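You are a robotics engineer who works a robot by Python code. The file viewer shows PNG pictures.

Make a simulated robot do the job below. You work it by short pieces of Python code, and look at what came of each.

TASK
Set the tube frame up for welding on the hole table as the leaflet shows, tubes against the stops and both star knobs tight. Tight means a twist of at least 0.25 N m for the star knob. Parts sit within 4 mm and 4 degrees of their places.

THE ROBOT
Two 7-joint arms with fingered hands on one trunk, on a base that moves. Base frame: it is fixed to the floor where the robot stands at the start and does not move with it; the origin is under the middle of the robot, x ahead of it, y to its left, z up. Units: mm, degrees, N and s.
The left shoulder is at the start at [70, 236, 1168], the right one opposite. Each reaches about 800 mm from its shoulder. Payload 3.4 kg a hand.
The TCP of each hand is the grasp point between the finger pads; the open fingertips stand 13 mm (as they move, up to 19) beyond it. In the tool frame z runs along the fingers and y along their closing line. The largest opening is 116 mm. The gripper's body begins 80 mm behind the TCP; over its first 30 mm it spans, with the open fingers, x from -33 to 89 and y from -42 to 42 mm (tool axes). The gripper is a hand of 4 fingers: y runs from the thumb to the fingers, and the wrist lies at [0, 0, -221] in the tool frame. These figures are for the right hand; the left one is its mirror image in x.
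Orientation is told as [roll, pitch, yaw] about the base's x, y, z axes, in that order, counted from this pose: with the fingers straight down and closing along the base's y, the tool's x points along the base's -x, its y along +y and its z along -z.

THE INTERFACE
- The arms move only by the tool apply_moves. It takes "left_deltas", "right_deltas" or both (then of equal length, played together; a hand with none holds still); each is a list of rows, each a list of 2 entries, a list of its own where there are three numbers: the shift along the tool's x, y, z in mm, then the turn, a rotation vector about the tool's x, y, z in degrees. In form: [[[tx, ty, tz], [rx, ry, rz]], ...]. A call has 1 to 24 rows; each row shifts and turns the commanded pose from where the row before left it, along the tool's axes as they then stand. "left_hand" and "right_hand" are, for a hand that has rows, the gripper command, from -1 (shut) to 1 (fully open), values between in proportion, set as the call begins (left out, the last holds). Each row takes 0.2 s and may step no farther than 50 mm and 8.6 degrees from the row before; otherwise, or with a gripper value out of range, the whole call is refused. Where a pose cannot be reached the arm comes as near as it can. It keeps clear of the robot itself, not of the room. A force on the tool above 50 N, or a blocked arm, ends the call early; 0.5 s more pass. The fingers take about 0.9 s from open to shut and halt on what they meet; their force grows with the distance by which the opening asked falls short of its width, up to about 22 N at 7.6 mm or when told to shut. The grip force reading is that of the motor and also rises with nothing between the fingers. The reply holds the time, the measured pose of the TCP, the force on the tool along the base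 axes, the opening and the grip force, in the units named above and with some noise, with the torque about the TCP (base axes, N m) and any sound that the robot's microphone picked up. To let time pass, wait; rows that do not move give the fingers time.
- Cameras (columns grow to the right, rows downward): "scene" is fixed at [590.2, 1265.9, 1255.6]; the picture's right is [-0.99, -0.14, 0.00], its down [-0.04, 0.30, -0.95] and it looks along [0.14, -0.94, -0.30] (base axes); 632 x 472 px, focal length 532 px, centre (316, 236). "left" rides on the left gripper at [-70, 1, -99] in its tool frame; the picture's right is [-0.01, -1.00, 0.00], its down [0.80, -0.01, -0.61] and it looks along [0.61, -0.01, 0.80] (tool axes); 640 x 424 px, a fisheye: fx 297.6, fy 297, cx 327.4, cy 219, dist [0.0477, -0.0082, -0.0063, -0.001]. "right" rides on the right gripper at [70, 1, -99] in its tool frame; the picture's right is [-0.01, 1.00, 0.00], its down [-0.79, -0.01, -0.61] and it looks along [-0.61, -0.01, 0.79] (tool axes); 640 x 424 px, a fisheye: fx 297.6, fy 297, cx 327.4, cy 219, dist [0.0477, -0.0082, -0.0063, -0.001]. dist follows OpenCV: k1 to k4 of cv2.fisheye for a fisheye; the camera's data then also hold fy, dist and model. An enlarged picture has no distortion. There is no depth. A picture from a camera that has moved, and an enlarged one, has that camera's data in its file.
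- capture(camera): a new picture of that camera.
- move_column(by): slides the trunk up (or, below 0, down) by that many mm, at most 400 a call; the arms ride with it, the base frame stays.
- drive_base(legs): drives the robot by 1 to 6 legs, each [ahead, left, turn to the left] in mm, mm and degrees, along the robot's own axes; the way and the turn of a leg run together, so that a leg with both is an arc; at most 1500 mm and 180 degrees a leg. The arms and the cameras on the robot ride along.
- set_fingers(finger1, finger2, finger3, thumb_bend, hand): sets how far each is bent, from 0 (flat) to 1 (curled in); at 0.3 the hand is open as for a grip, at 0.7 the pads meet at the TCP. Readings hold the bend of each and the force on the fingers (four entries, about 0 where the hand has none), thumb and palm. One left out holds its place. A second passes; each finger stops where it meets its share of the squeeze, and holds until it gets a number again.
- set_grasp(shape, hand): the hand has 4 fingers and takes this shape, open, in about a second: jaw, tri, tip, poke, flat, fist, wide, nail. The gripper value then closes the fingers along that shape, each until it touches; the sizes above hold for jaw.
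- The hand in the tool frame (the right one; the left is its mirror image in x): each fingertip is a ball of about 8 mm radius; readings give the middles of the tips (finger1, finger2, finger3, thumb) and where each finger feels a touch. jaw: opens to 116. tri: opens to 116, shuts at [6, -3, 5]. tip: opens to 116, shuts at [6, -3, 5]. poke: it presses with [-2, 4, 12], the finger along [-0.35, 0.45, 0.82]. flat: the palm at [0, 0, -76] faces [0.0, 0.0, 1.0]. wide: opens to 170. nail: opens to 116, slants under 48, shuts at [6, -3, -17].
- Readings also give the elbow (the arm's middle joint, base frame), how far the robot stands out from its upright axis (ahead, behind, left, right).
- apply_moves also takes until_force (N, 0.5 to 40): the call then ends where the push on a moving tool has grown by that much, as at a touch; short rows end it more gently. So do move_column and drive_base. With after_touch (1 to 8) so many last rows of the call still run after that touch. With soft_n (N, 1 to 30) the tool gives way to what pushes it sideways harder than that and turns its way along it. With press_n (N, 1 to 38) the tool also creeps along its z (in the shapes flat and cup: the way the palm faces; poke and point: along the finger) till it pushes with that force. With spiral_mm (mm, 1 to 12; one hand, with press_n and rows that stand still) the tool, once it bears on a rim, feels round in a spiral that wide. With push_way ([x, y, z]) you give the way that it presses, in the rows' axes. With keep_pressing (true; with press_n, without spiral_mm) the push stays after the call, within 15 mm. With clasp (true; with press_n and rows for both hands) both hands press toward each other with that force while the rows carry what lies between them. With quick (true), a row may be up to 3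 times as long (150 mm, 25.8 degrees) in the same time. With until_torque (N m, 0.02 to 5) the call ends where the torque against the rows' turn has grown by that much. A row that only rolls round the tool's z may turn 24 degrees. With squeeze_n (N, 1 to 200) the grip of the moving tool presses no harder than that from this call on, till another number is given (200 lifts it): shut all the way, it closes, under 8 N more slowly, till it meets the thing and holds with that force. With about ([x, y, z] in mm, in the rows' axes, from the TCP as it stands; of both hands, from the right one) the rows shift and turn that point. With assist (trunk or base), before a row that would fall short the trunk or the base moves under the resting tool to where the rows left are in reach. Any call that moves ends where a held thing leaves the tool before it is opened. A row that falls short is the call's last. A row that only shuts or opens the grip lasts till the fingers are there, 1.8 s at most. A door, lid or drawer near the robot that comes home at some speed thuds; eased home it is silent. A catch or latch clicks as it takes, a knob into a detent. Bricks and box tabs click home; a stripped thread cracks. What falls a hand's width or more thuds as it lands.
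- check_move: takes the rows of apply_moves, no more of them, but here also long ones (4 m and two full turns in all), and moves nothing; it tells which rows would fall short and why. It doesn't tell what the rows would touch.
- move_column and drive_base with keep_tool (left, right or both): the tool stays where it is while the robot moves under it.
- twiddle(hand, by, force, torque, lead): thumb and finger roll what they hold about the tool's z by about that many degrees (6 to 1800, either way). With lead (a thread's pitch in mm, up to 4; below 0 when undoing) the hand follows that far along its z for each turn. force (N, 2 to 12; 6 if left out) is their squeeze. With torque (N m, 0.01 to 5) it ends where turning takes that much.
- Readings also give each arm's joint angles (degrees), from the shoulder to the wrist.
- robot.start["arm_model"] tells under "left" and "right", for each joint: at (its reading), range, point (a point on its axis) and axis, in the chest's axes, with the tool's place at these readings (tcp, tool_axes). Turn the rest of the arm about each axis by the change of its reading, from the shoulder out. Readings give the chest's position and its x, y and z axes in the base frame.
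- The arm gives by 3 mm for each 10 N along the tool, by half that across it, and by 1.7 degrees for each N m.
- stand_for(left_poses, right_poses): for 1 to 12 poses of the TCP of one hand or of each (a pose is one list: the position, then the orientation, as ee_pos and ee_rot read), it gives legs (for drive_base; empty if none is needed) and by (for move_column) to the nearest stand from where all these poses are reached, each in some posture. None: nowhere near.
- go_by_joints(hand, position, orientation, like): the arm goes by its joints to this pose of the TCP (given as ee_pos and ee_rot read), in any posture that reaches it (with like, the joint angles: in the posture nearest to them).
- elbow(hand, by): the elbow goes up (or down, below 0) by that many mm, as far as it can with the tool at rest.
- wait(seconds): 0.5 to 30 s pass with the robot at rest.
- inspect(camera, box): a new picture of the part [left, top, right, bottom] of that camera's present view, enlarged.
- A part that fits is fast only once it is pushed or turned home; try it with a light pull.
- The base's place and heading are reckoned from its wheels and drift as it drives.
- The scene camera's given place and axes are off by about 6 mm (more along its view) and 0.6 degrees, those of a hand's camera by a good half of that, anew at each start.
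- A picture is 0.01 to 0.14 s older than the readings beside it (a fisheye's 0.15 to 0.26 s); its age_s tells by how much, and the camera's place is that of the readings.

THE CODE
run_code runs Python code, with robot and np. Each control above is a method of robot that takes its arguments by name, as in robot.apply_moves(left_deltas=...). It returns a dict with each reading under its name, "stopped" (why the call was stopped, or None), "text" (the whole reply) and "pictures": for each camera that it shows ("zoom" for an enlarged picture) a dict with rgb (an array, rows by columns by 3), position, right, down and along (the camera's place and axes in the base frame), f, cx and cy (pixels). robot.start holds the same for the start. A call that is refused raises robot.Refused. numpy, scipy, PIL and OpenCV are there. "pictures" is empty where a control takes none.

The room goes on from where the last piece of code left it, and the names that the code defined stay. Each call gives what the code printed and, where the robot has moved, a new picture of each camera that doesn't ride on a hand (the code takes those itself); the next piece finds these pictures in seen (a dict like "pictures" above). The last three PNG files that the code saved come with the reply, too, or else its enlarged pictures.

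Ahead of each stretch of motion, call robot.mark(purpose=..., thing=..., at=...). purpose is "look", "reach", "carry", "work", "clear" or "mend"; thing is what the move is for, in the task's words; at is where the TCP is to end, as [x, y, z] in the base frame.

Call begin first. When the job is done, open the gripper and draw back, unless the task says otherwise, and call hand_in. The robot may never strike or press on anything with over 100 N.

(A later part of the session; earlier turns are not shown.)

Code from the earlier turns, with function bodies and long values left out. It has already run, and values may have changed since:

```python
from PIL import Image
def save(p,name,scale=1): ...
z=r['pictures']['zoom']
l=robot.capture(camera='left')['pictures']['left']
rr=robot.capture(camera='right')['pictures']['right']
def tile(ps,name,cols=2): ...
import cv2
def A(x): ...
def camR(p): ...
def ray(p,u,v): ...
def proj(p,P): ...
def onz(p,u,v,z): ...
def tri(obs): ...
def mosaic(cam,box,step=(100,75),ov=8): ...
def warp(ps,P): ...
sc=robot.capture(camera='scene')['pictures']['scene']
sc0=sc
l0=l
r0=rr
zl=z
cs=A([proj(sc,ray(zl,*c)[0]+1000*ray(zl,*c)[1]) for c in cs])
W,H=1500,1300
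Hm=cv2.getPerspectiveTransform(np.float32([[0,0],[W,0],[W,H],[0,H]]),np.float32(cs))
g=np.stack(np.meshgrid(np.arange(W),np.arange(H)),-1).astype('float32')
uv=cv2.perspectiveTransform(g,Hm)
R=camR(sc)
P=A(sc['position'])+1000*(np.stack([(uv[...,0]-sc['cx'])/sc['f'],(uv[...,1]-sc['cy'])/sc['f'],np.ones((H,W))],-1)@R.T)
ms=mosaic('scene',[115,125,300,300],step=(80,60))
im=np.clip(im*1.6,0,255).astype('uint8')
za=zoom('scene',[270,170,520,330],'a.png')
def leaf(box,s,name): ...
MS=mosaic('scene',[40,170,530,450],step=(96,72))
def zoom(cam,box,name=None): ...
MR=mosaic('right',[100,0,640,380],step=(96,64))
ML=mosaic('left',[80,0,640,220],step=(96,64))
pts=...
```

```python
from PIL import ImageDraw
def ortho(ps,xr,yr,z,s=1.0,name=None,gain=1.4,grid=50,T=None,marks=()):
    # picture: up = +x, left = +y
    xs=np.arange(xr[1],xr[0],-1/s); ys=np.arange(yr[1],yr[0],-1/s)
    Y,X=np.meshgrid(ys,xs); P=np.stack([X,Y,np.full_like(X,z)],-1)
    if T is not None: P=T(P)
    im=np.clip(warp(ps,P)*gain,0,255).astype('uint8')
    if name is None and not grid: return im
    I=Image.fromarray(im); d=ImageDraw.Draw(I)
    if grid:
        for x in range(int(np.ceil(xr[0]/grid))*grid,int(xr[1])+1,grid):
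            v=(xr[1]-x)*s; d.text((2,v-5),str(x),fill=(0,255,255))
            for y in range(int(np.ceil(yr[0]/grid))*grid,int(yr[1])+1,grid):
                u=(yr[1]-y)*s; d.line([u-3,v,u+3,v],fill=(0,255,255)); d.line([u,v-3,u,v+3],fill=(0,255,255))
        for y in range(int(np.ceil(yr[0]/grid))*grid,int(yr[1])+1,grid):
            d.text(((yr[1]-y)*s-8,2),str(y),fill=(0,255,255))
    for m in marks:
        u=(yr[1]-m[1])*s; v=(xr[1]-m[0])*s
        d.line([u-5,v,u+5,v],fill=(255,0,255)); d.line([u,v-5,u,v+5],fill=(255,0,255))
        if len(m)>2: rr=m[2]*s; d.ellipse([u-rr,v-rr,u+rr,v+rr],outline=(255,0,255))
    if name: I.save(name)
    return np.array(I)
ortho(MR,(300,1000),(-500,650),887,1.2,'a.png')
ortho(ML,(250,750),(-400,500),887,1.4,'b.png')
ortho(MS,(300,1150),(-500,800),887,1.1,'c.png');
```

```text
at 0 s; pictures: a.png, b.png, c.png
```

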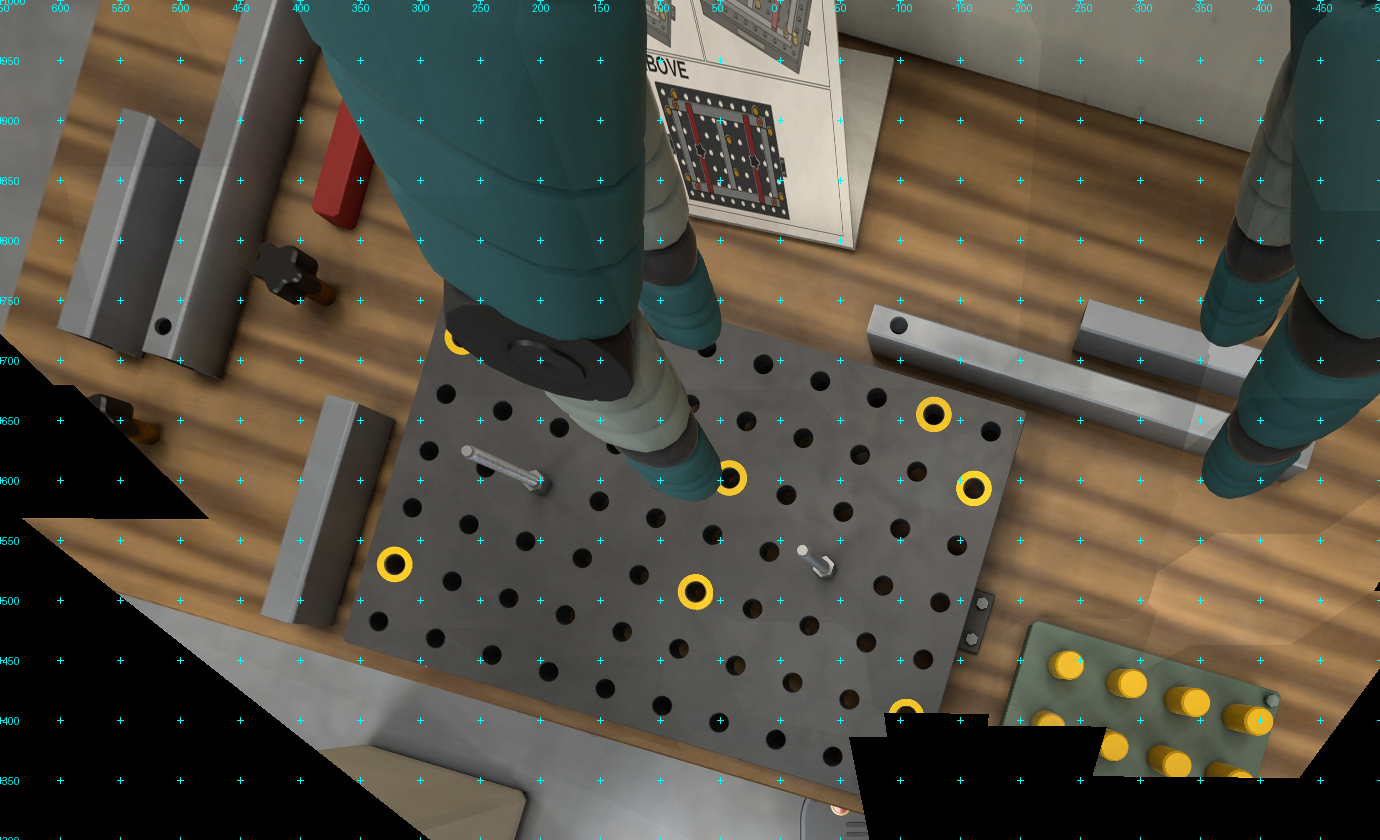

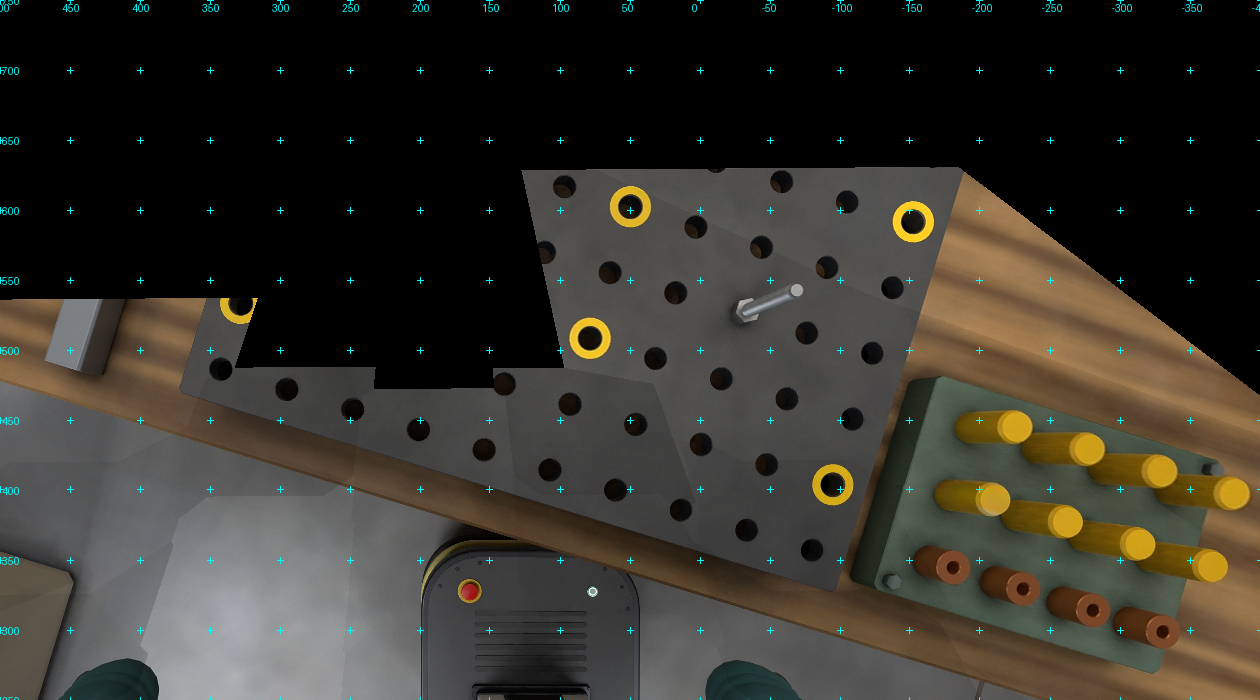

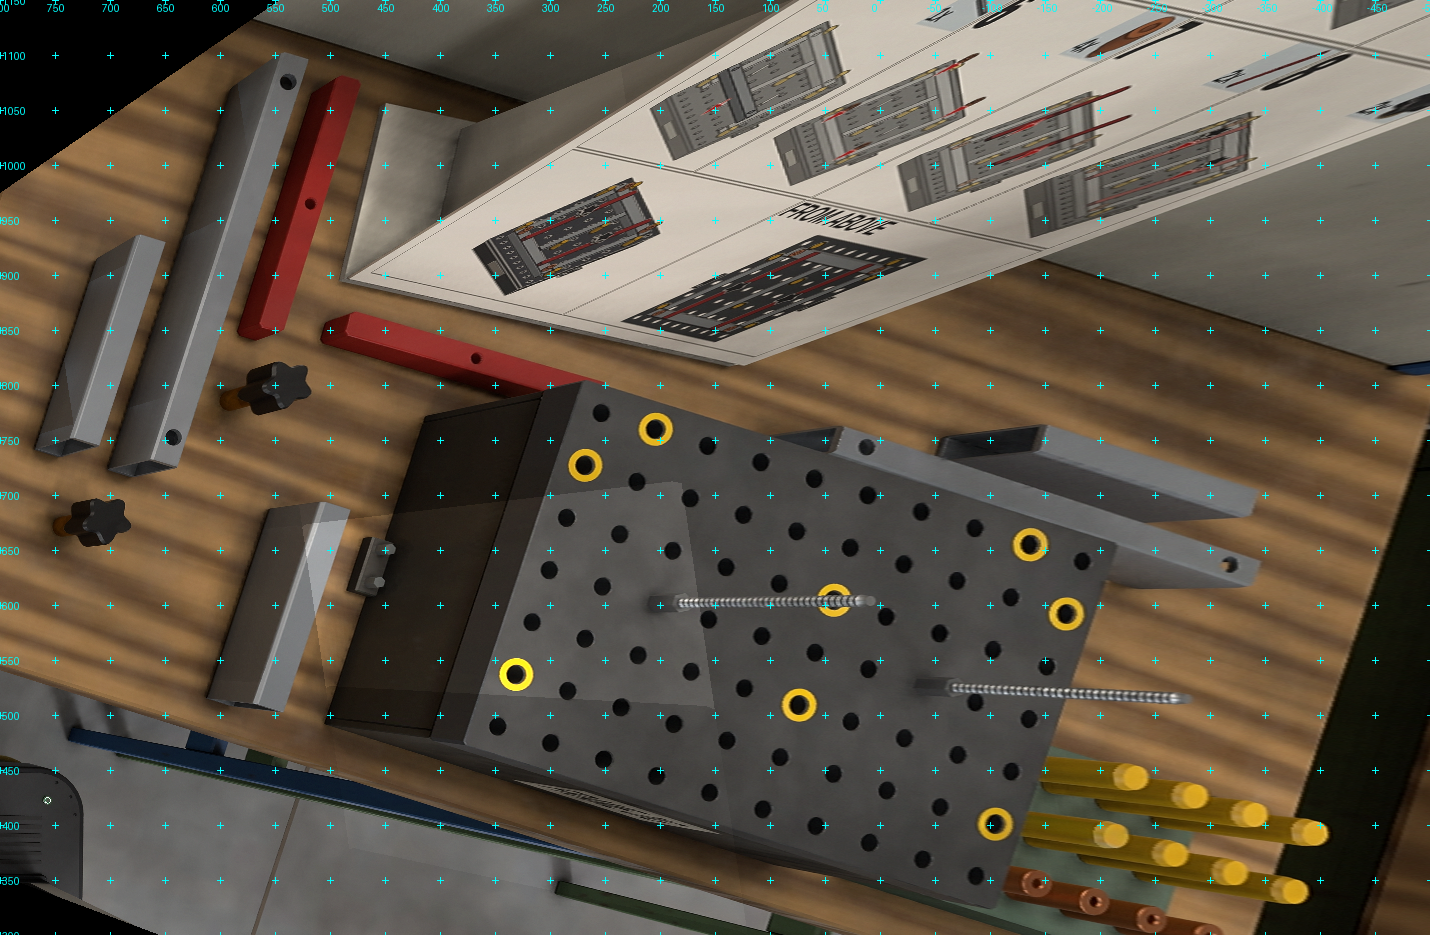

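```python
from scipy.spatial.transform import Rotation as Ro
from scipy.optimize import least_squares
from scipy import ndimage as ndi
def Rz(a): return Ro.from_euler('z',a,degrees=True).as_matrix()
PL=A([566,78,883,-16.6])
def p2b(P,pl=None):
    pl=PL if pl is None else pl
    return A(P)@Rz(pl[3]).T+pl[:3]
def b2p(P,pl=None):
    pl=PL if pl is None else pl
    return (A(P)-pl[:3])@Rz(pl[3])
GR=[(x,y) for x in range(-150,151,50) for y in range(-225,226,50) if not (x==0 and abs(y)==125)]
RING=[(150,175),(150,-175),(100,225),(100,-225),(-100,225),(-100,-225),(50,-25),(-50,-25)]
def patch(ps,c,half,s,T=None):
    T=T or p2b
    t=np.arange(half,-half-1e-6,-1/s); Y,X=np.meshgrid(t,t)
    P=T(np.stack([X+c[0],Y+c[1],np.full_like(X,c[2])],-1))
    return P
def best_pic(ps,P):
    if isinstance(ps,dict): ps=[ps]
    bm=-1e9;bp=None
    for p in ps:
        uv=proj(p,P); h,w=p['rgb'].shape[:2]
        m=min(uv[0],w-1-uv[0],uv[1],h-1-uv[1])
        if m>bm: bm=m;bp=p
    return bp,bm
def find_circle(ps,c,r,search=12,s=4,sign=1,chan=None,T=None):
    # returns centre (plate coords), score ; sign=1: dark inside
    T=T or p2b
    half=r+search+3
    P=patch(ps,c,half,s,T)
    bp,bm=best_pic(ps,T(A(c)))
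    if bm<0: return None
    im=warp(ps,P).astype('float32'); valid=im.sum(-1)>0
    g=im.mean(-1) if chan is None else im@A(chan).astype('float32')
    if chan is None: g=np.log(im[...,2]+12)
    g=ndi.gaussian_filter(g,1.2)
    gy,gx=np.gradient(g)
    ok=ndi.binary_erosion(valid,iterations=5,border_value=1); gx*=ok; gy*=ok
    n=g.shape[0]; m=(n-1)/2
    an=np.linspace(0,2*np.pi,72,endpoint=False)
    mag=np.hypot(gx,gy); cap=np.percentile(mag,93)+1e-6
    k=np.minimum(1,cap/(mag+1e-9)); gxc=gx*k; gyc=gy*k
    K=int(r*s)+2; kx=np.zeros((2*K+1,2*K+1),'float32'); ky=kx.copy()
    for a in an:
        kx[int(round(K+r*s*np.sin(a))),int(round(K+r*s*np.cos(a)))]+=np.cos(a); ky[int(round(K+r*s*np.sin(a))),int(round(K+r*s*np.cos(a)))]+=np.sin(a)
    S=sign*(cv2.filter2D(gxc.astype('float32'),-1,kx)+cv2.filter2D(gyc.astype('float32'),-1,ky))
    yy,xx=np.mgrid[:n,:n]; S[np.hypot(yy-m,xx-m)>search*s]=-1e9
    cy,cx=np.unravel_index(S.argmax(),S.shape); cx=float(cx);cy=float(cy); rr=r*s
    for it in range(2):
        ds=np.arange(-1.5*s,1.5*s+.01,0.25)
        X=cx+(rr+ds[None])*np.cos(an)[:,None]; Y=cy+(rr+ds[None])*np.sin(an)[:,None]
        G=sign*(ndi.map_coordinates(gx,[Y,X],order=1)*np.cos(an)[:,None]+ndi.map_coordinates(gy,[Y,X],order=1)*np.sin(an)[:,None])
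        j=G.argmax(1); w=G.max(1); good=(w>0.2*np.median(w))&(j>0)&(j<len(ds)-1)&(w>0)
        if good.sum()<30: return None
        ex=X[np.arange(72),j][good]; ey=Y[np.arange(72),j][good]
        f=least_squares(lambda q:np.hypot(ex-q[0],ey-q[1])-q[2],[cx,cy,rr],loss='soft_l1',f_scale=0.5); cx,cy,rr=f.x
    inl=(np.abs(f.fun)<0.35*s).sum()/72
    return A([c[0]+(m-cy)/s,c[1]+(m-cx)/s,c[2]]),rr/s,inl
def holes_obs(ps,search=14,skip=(),minin=0.85):
    out=[]
    for g in GR:
        if g in skip: continue
        if g in RING: f=find_circle(ps,[g[0],g[1],0],14.5,search,sign=-1,chan=[.5,.5,-1])
        else: f=find_circle(ps,[g[0],g[1],0],8,search)
        if f is None or f[2]<minin or abs(f[1]-(14.7 if g in RING else 8))>1.0: continue
        out.append((A([g[0],g[1],0]),p2b(f[0]),f[1],f[2]))
    return out
OB={}
for nm,ps in (('scene',MS),('right',MR),('left',ML)):
    OB[nm]=holes_obs(ps,search=18); print(nm,len(OB[nm]),np.round([o[2] for o in OB[nm]],1))
    G=A([o[0] for o in OB[nm]]); B=A([o[1] for o in OB[nm]]); C=A(ps[0]['position'])
    def res(q):
        W=p2b(G,q); d=W-C; d/=np.linalg.norm(d,axis=1)[:,None]; e=B-C; e/=np.linalg.norm(e,axis=1)[:,None]
        return ((d-e)*400).ravel()
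    f=least_squares(res,PL,loss='soft_l1',f_scale=0.3); print(f.x,np.sqrt((f.fun**2).mean()),np.abs(f.fun).max())
```

```text
scene 6 [15.2 15.4  7.8  7.8 15.3 15.3]
[564.32382675  83.16469877 886.28900041 -17.61184905] 0.12315652814962677 0.2499405506658725
right 49 [ 8.   8.1  8.   8.1  8.   8.   8.   7.7  8.2  8.2  8.2  8.1  8.1  8.
  8.   7.9 15.   8.2  8.2  8.2 15.   8.1  8.   8.   8.   7.9  8.3  8.2
  8.2  8.2  8.1  8.   7.9  8.2  8.2  8.2  8.2  8.   8.   8.  15.   8.2
  8.2  8.1  8.1 15.   8.2  8.3  8.3]
[562.94743289  82.80447888 882.47712796 -16.51748722] 0.10489419482244992 0.4483461172750225
left 29 [ 8.1  7.9  8.1  8.2  8.2  7.9  8.2 14.8  8.1  8.1  8.1  8.2  8.1  8.1
  8.  14.9  8.1  8.   8.1  8.1  8.2  8.1  8.1  8.1 14.9  8.1 14.8  8.
  8.1]
[565.00688572  86.1590898  879.86592713 -17.01745351] 0.10688931164098112 0.3969426398961612
at 0 s; pictures: none, as the robot has not moved
```

```python
def fitplate(ps,pl0,search=10,minin=0.8,verbose=True):
    global PL
    keep=PL; PL=A(pl0)
    ob=holes_obs(ps,search=search,minin=minin); PL=keep
    return ob
def pnp(ps,ob,pl):
    # returns R,t such that camera-frame-as-reported base point = R@plate+t  (6 dof)
    G=A([o[0] for o in ob]); B=A([o[1] for o in ob]); C=A(ps[0]['position'])
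    e=B-C; e/=np.linalg.norm(e,axis=1)[:,None]
    def res(q):
        W=G@(Ro.from_rotvec(q[3:],degrees=True).as_matrix()@Rz(pl[3])).T+q[:3]; d=W-C; d/=np.linalg.norm(d,axis=1)[:,None]
        return ((d-e)*400).ravel()
    f=least_squares(res,np.r_[pl[:3],0,0,0],loss='soft_l1',f_scale=0.2)
    return Ro.from_rotvec(f.x[3:],degrees=True).as_matrix()@Rz(pl[3]),f.x[:3],f.x,np.sqrt((f.fun**2).mean())
def toplate(ps,Rm,t):
    out=[]
    for p in ps:
        q=dict(p); q['position']=(A(p['position'])-t)@Rm
        for k in('right','down','along'): q[k]=A(p[k])@Rm
        out.append(q)
    return out
pls={'scene':A([564.3,83.2,886.3,-17.6]),'right':A([562.9,82.8,882.5,-16.5]),'left':A([565,86.2,879.9,-17.0])}
PP={}; TF={}
for nm,ps in (('scene',MS),('right',MR),('left',ML)):
    ob=fitplate(ps,pls[nm],search=6,minin=0.5 if nm=='scene' else 0.85); OB[nm]=ob
    Rm,t,q,rms=pnp(ps,ob,pls[nm]); print(nm,len(ob),q.round(2),rms); PP[nm]=toplate(ps,Rm,t); TF[nm]=(Rm,t)
ortho(PP['scene'],(-220,520),(200,850),-30,1.8,'a.png',gain=1.8)
ortho(PP['right'],(-220,520),(200,850),-30,1.8,'b.png',gain=1.6)
ortho(PP['right'],(-220,330),(-600,0),-30,1.8,'c.png',gain=1.3);
```

```text
scene 57 [ 5.6462e+02  8.1700e+01  8.8641e+02 -3.9000e-01 -2.1000e-01  9.0000e-02] 0.028744269734817304
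right 48 [ 5.6290e+02  8.2730e+01  8.8264e+02 -1.3000e-01  4.0000e-02 -3.0000e-02] 0.06743924434839053
left 29 [ 5.6497e+02  8.6170e+01  8.8020e+02  1.5000e-01 -7.0000e-02 -0.0000e+00] 0.09509959547842643
at 0 s; pictures: a.png, b.png, c.png
```

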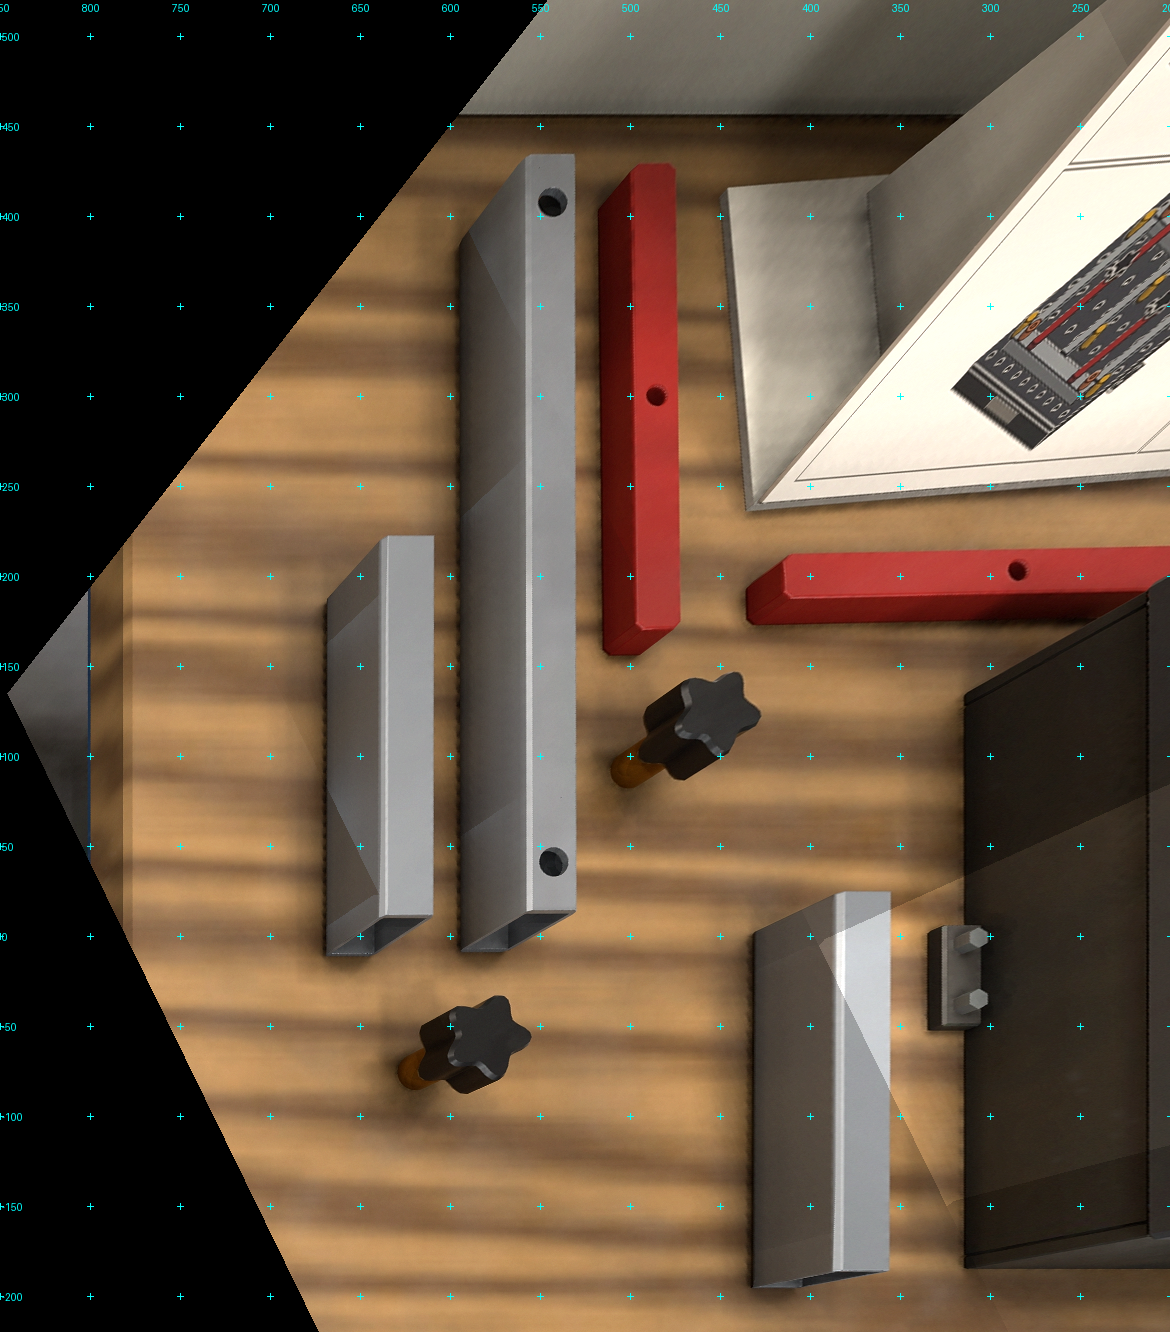

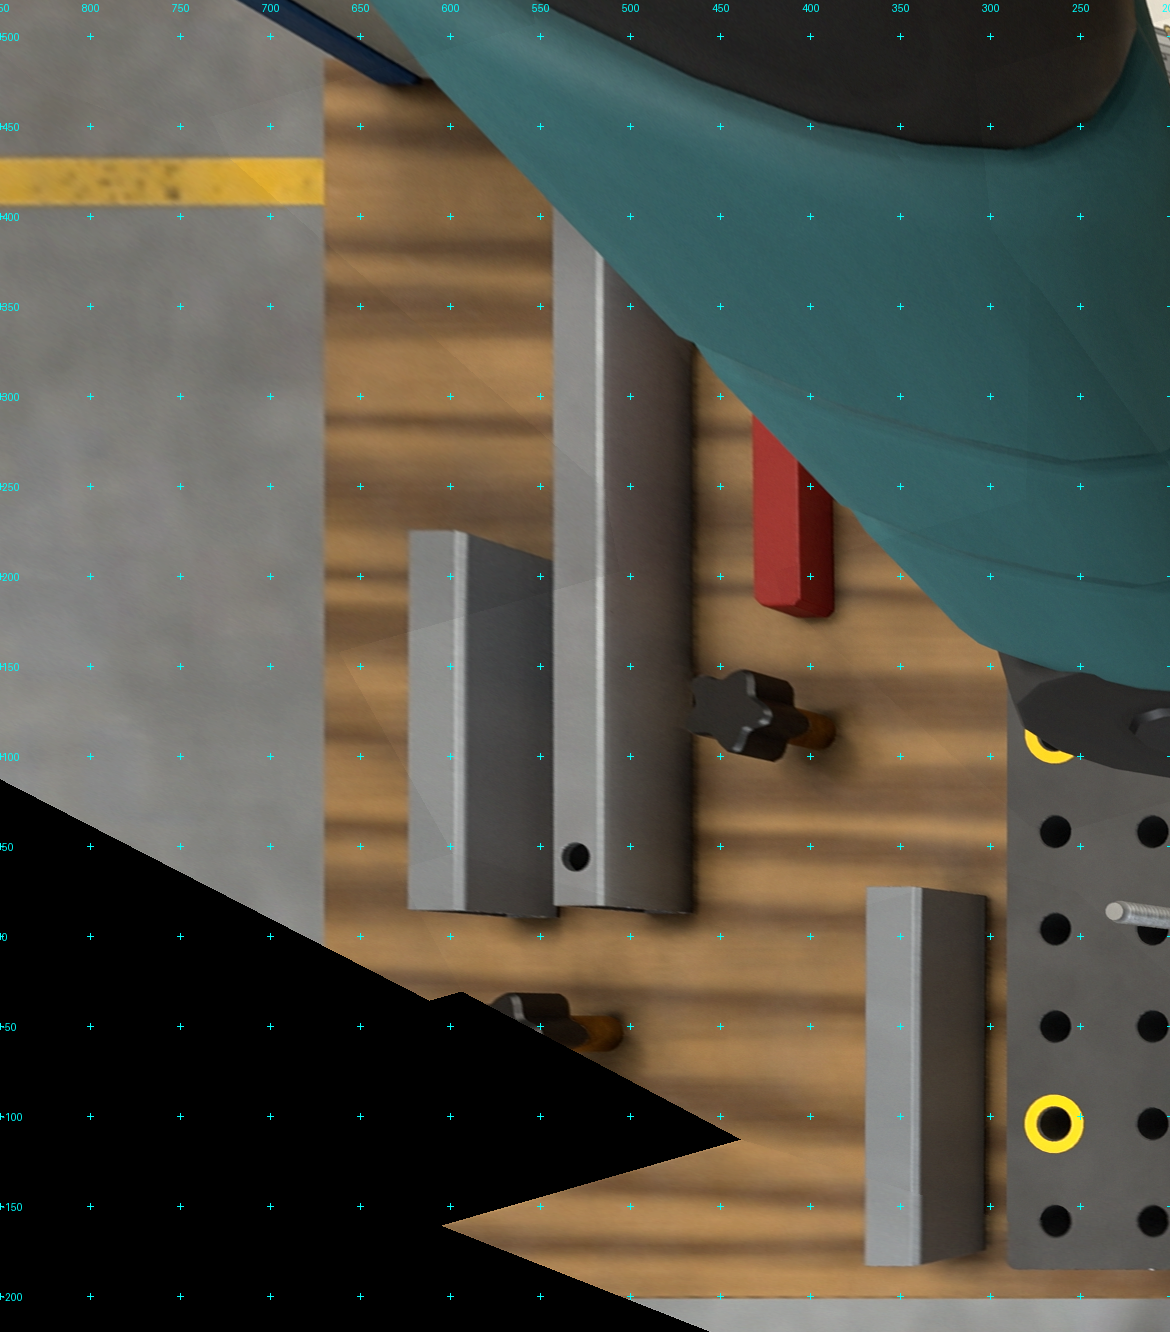

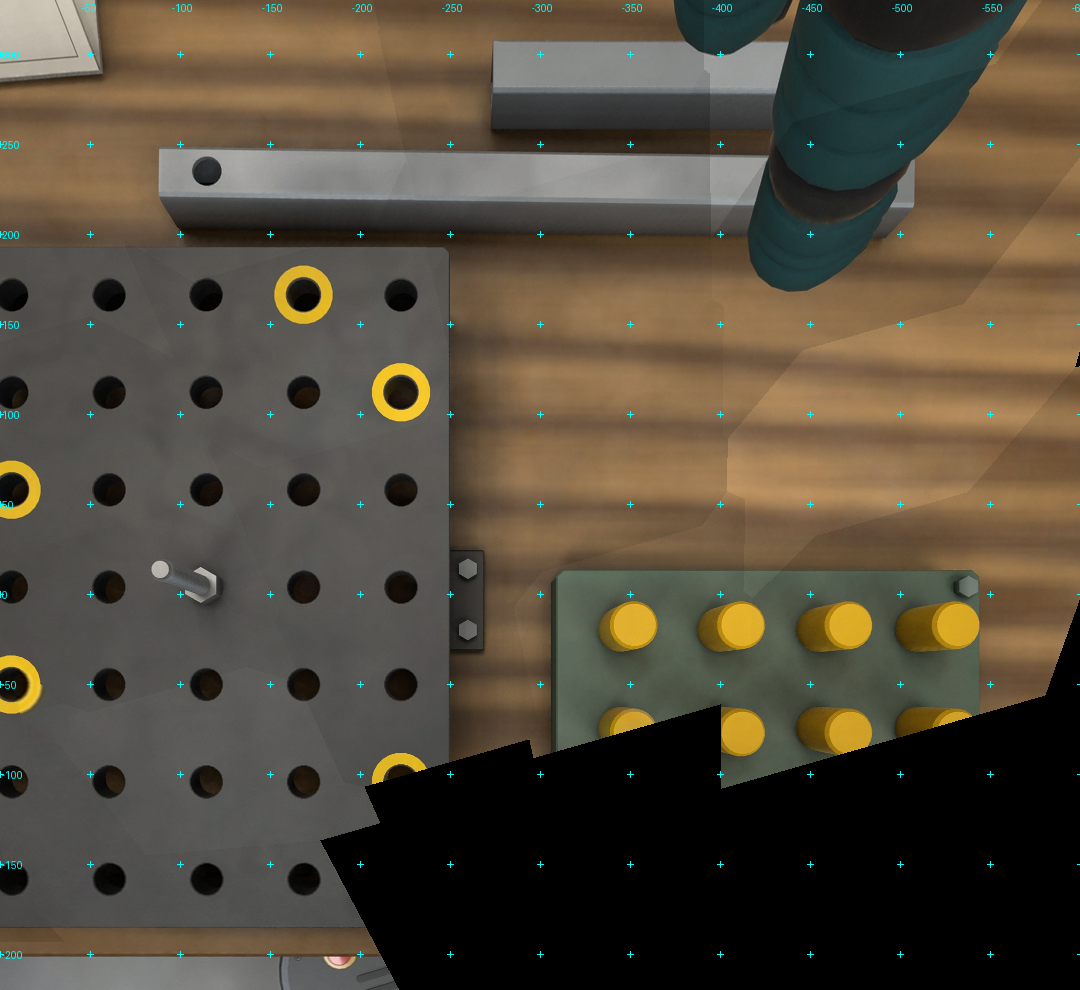

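```python
def oray(ps,xr,yr,z,s,u,v):
    C=A(ps[0]['position']); P=A([xr[1]-v/s,yr[1]-u/s,z]); d=P-C; return C,d/np.linalg.norm(d)
def trir(rays):
    M=np.zeros((3,3));b=np.zeros(3)
    for o,d in rays:
        Q=np.eye(3)-np.outer(d,d); M+=Q;b+=Q@o
    X=np.linalg.solve(M,b); return X.round(1),[round(float(np.linalg.norm(np.cross(X-o,d))),2) for o,d in rays]
sa=lambda u,v:oray(PP['scene'],(-220,520),(200,850),-30,1.8,u,v)
ra=lambda u,v:oray(PP['right'],(-220,520),(200,850),-30,1.8,u,v)
rc=lambda u,v:oray(PP['right'],(-220,330),(-600,0),-30,1.8,u,v)
def atz(r,z): o,d=r; return (o+d*(z-o[2])/d[2]).round(1)
print('long hole',trir([sa(553,861.5),ra(575,856.5)]))
print('knob1 top',trir([sa(719,713),ra(731,712)]))
for z in (-55,-60,-62,-65): print(z,'plate base corner',atz(sa(965,1268),z),atz(sa(965,695),z))
for k in PP: print(k,PP[k][0]['position'])
ortho(PP['left'],(-220,60),(-600,-230),5,3,'a.png',gain=1.6)
ortho(PP['right'],(-220,60),(-600,-230),5,3,'b.png',gain=1.4)
zoom('scene',[430,175,520,230],'c.png');
```

```text
long hole (array([ 44.9, 537.4, -33.6]), [0.15, 0.15])
knob1 top (array([125.6, 447.6, -31.9]), [0.3, 0.3])
-55 plate base corner [-175.5  263.5  -55. ] [162.4 263.5 -55. ]
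-60 plate base corner [-173.7  253.4  -60. ] [168.1 253.4 -60. ]
-62 plate base corner [-173.   249.3  -62. ] [170.4 249.3 -62. ]
-65 plate base corner [-171.9  243.3  -65. ] [173.8 243.3 -65. ]
scene [-329.9311811  1135.01266806  377.06973451]
right [ -49.84192059 -254.6083484   371.54668274]
left [-150.8842499    59.65524728  370.88769548]
at 0 s; pictures: a.png, b.png, c.png
```

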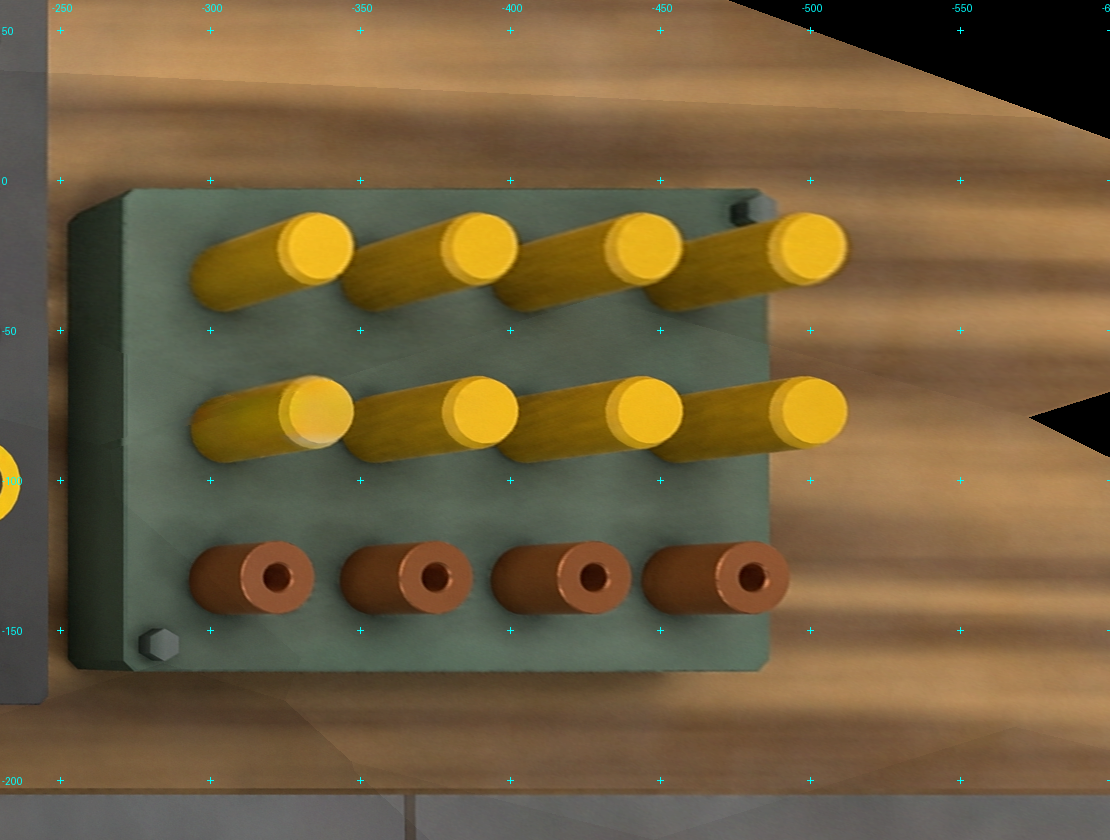

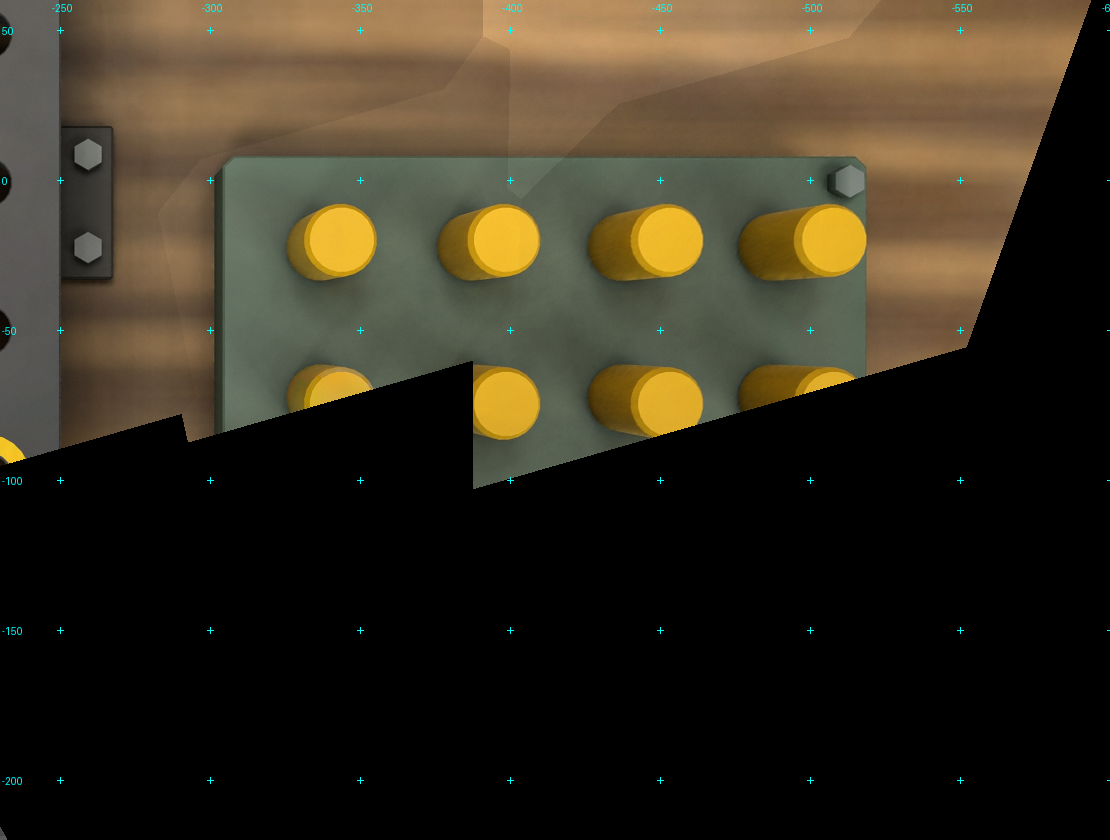

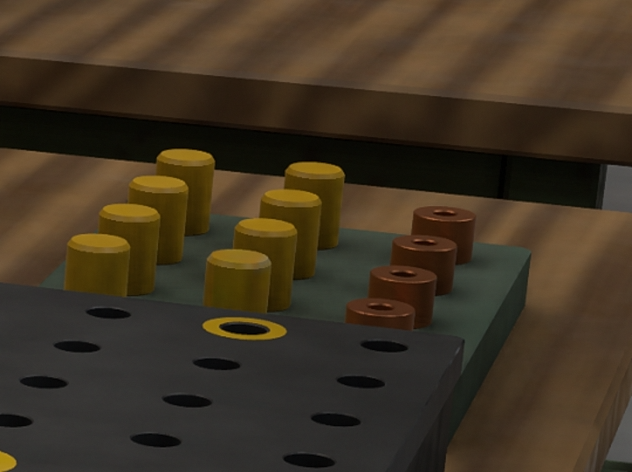

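```python
la=lambda u,v:oray(PP['left'],(-220,60),(-600,-230),5,3,u,v)
rb=lambda u,v:oray(PP['right'],(-220,60),(-600,-230),5,3,u,v)
for a,b in (((319,245),(342,239.5)),((483,245),(506,239.5)),((647,245),(670,239.5)),((811,245),(833,239.5)),((483,410),(506,403))):
    print('stop top',trir([la(*a),rb(*b)]))
print('rack corner',trir([la(135,189),rb(234,157)]),trir([la(758,189),rb(856,157)]))
for z in (-12,-10,-8,-6): print(z,[atz(la(u,577),z) for u in (277,435,594,752)])
print('stud top',[atz(rc(160,569.5),z) for z in (60,65,70,75)])
ortho(PP['scene'],(-220,520),(-560,250),-33.6,1.6,'a.png',gain=1.8)
ortho(PP['scene'],(-220,480),(150,720),-33.6,2,'b.png',gain=1.8)
zoom('scene',[370,190,440,255],'c.png');
```

```text
stop top (array([ -18.8, -346.1,   -3.9]), [0.31, 0.31])
stop top (array([ -18.8, -402.1,   -3.9]), [0.31, 0.31])
stop top (array([ -18.8, -458. ,   -3.9]), [0.31, 0.31])
stop top (array([ -18.9, -513.4,   -3.5]), [0.25, 0.25])
stop top (array([ -74.9, -402.2,   -4.1]), [0.06, 0.06])
rack corner (array([  14.4, -314.3,  -37.9]), [0.03, 0.03]) (array([  14.2, -545.6,  -37.5]), [0.09, 0.09])
-12 [array([-131.5, -340.1,  -12. ]), array([-131.5, -395.2,  -12. ]), array([-131.5, -450.7,  -12. ]), array([-131.5, -505.8,  -12. ])]
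-10 [array([-131.6, -338. ,  -10. ]), array([-131.6, -392.8,  -10. ]), array([-131.6, -448. ,  -10. ]), array([-131.6, -502.8,  -10. ])]
-8 [array([-131.7, -335.9,   -8. ]), array([-131.7, -390.4,   -8. ]), array([-131.7, -445.3,   -8. ]), array([-131.7, -499.9,   -8. ])]
-6 [array([-131.8, -333.8,   -6. ]), array([-131.8, -388.1,   -6. ]), array([-131.8, -442.7,   -6. ]), array([-131.8, -496.9,   -6. ])]
stud top [array([  -0.6, -126. ,   60. ]), array([  -1.4, -128.1,   65. ]), array([  -2.2, -130.2,   70. ]), array([  -3. , -132.2,   75. ])]
at 0 s; pictures: a.png, b.png, c.png
```

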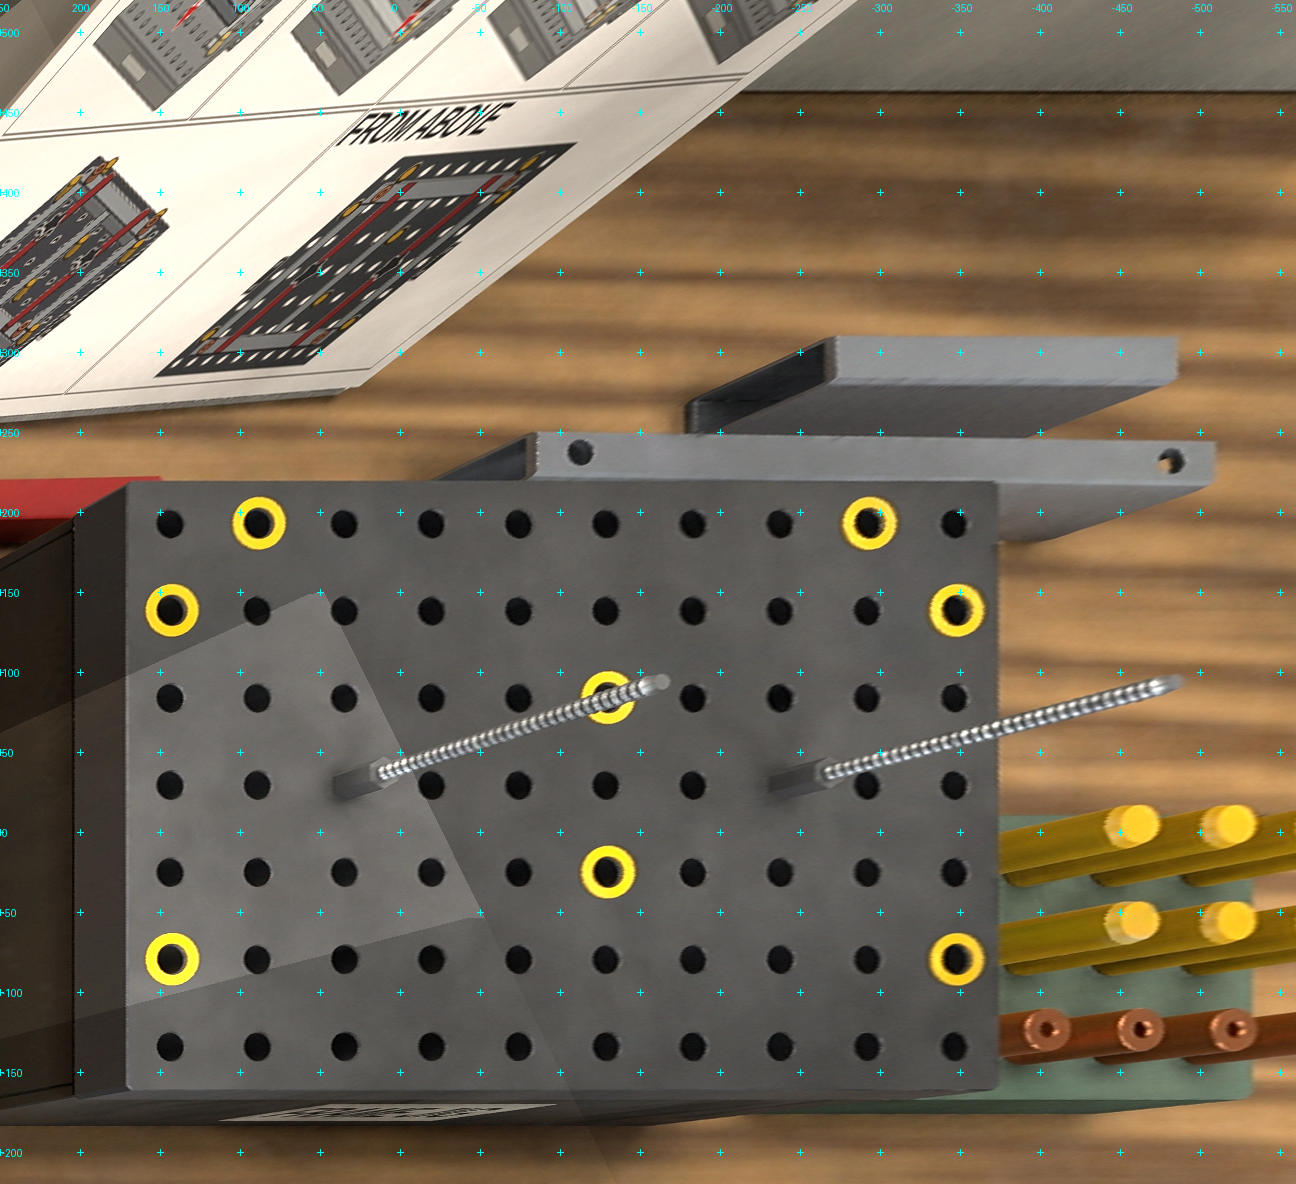

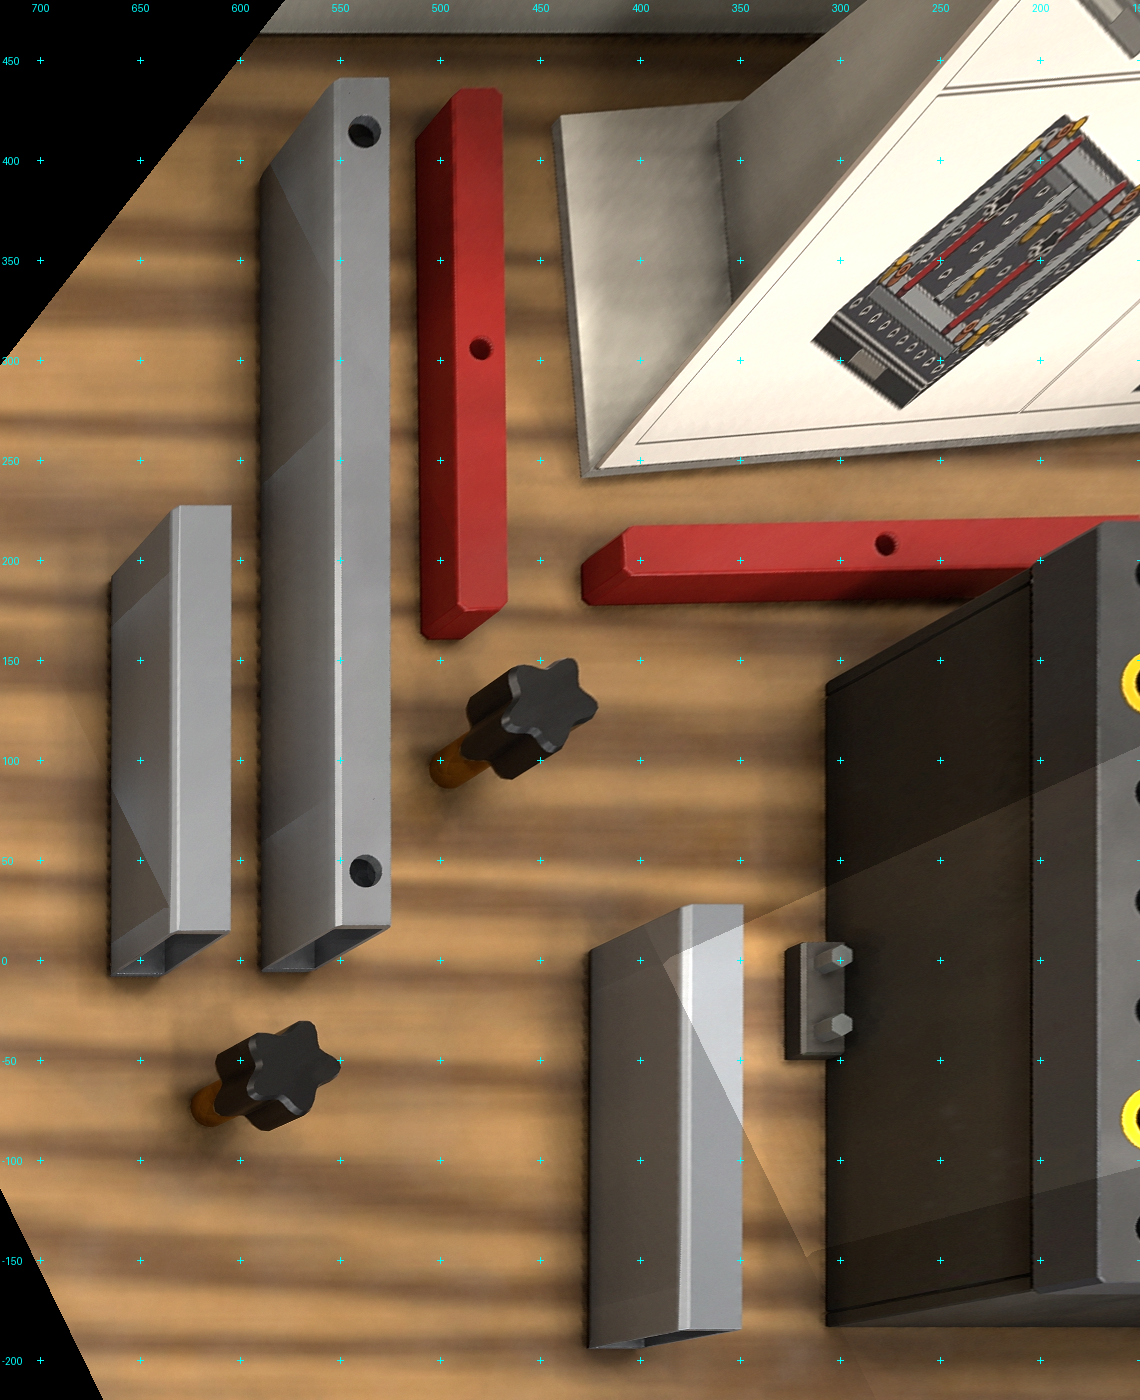

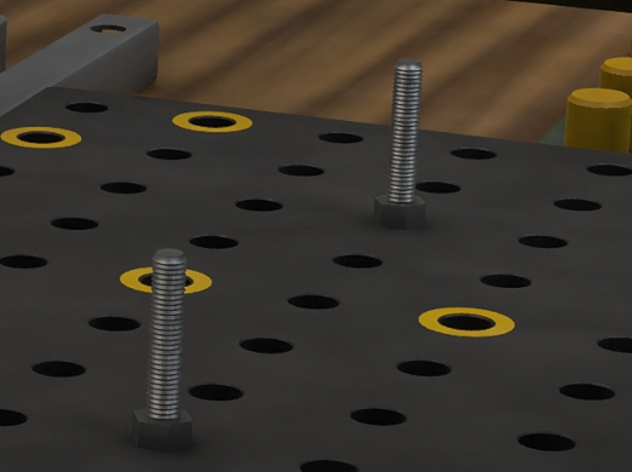

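```python
PL=A([564,84.2,881.3,-16.8])
print('LED base',tri([(sc0,540,428),(l0,618/1.5,172/1.5)]))
print('LED trunk',tri([(sc0,601,139),(l0,773/1.5,510/1.5)]))
zoom('scene',[400,200,632,472],'a.png'); zoom('scene',[480,0,632,200],'b.png')
ortho(l0,(-400,600),(-700,900),250,0.8,'c.png',grid=100);
```

```text
LED base (array([ 138.67507614, -108.24049127,  260.78582593]), [0.9226117570884143, 0.9226117570884798])
LED trunk (array([ 117.17061276,  -60.82642226, 1092.58781628]), [2.2936860934063867, 2.2936860934065346])
at 0 s; pictures: a.png, b.png, c.png
```

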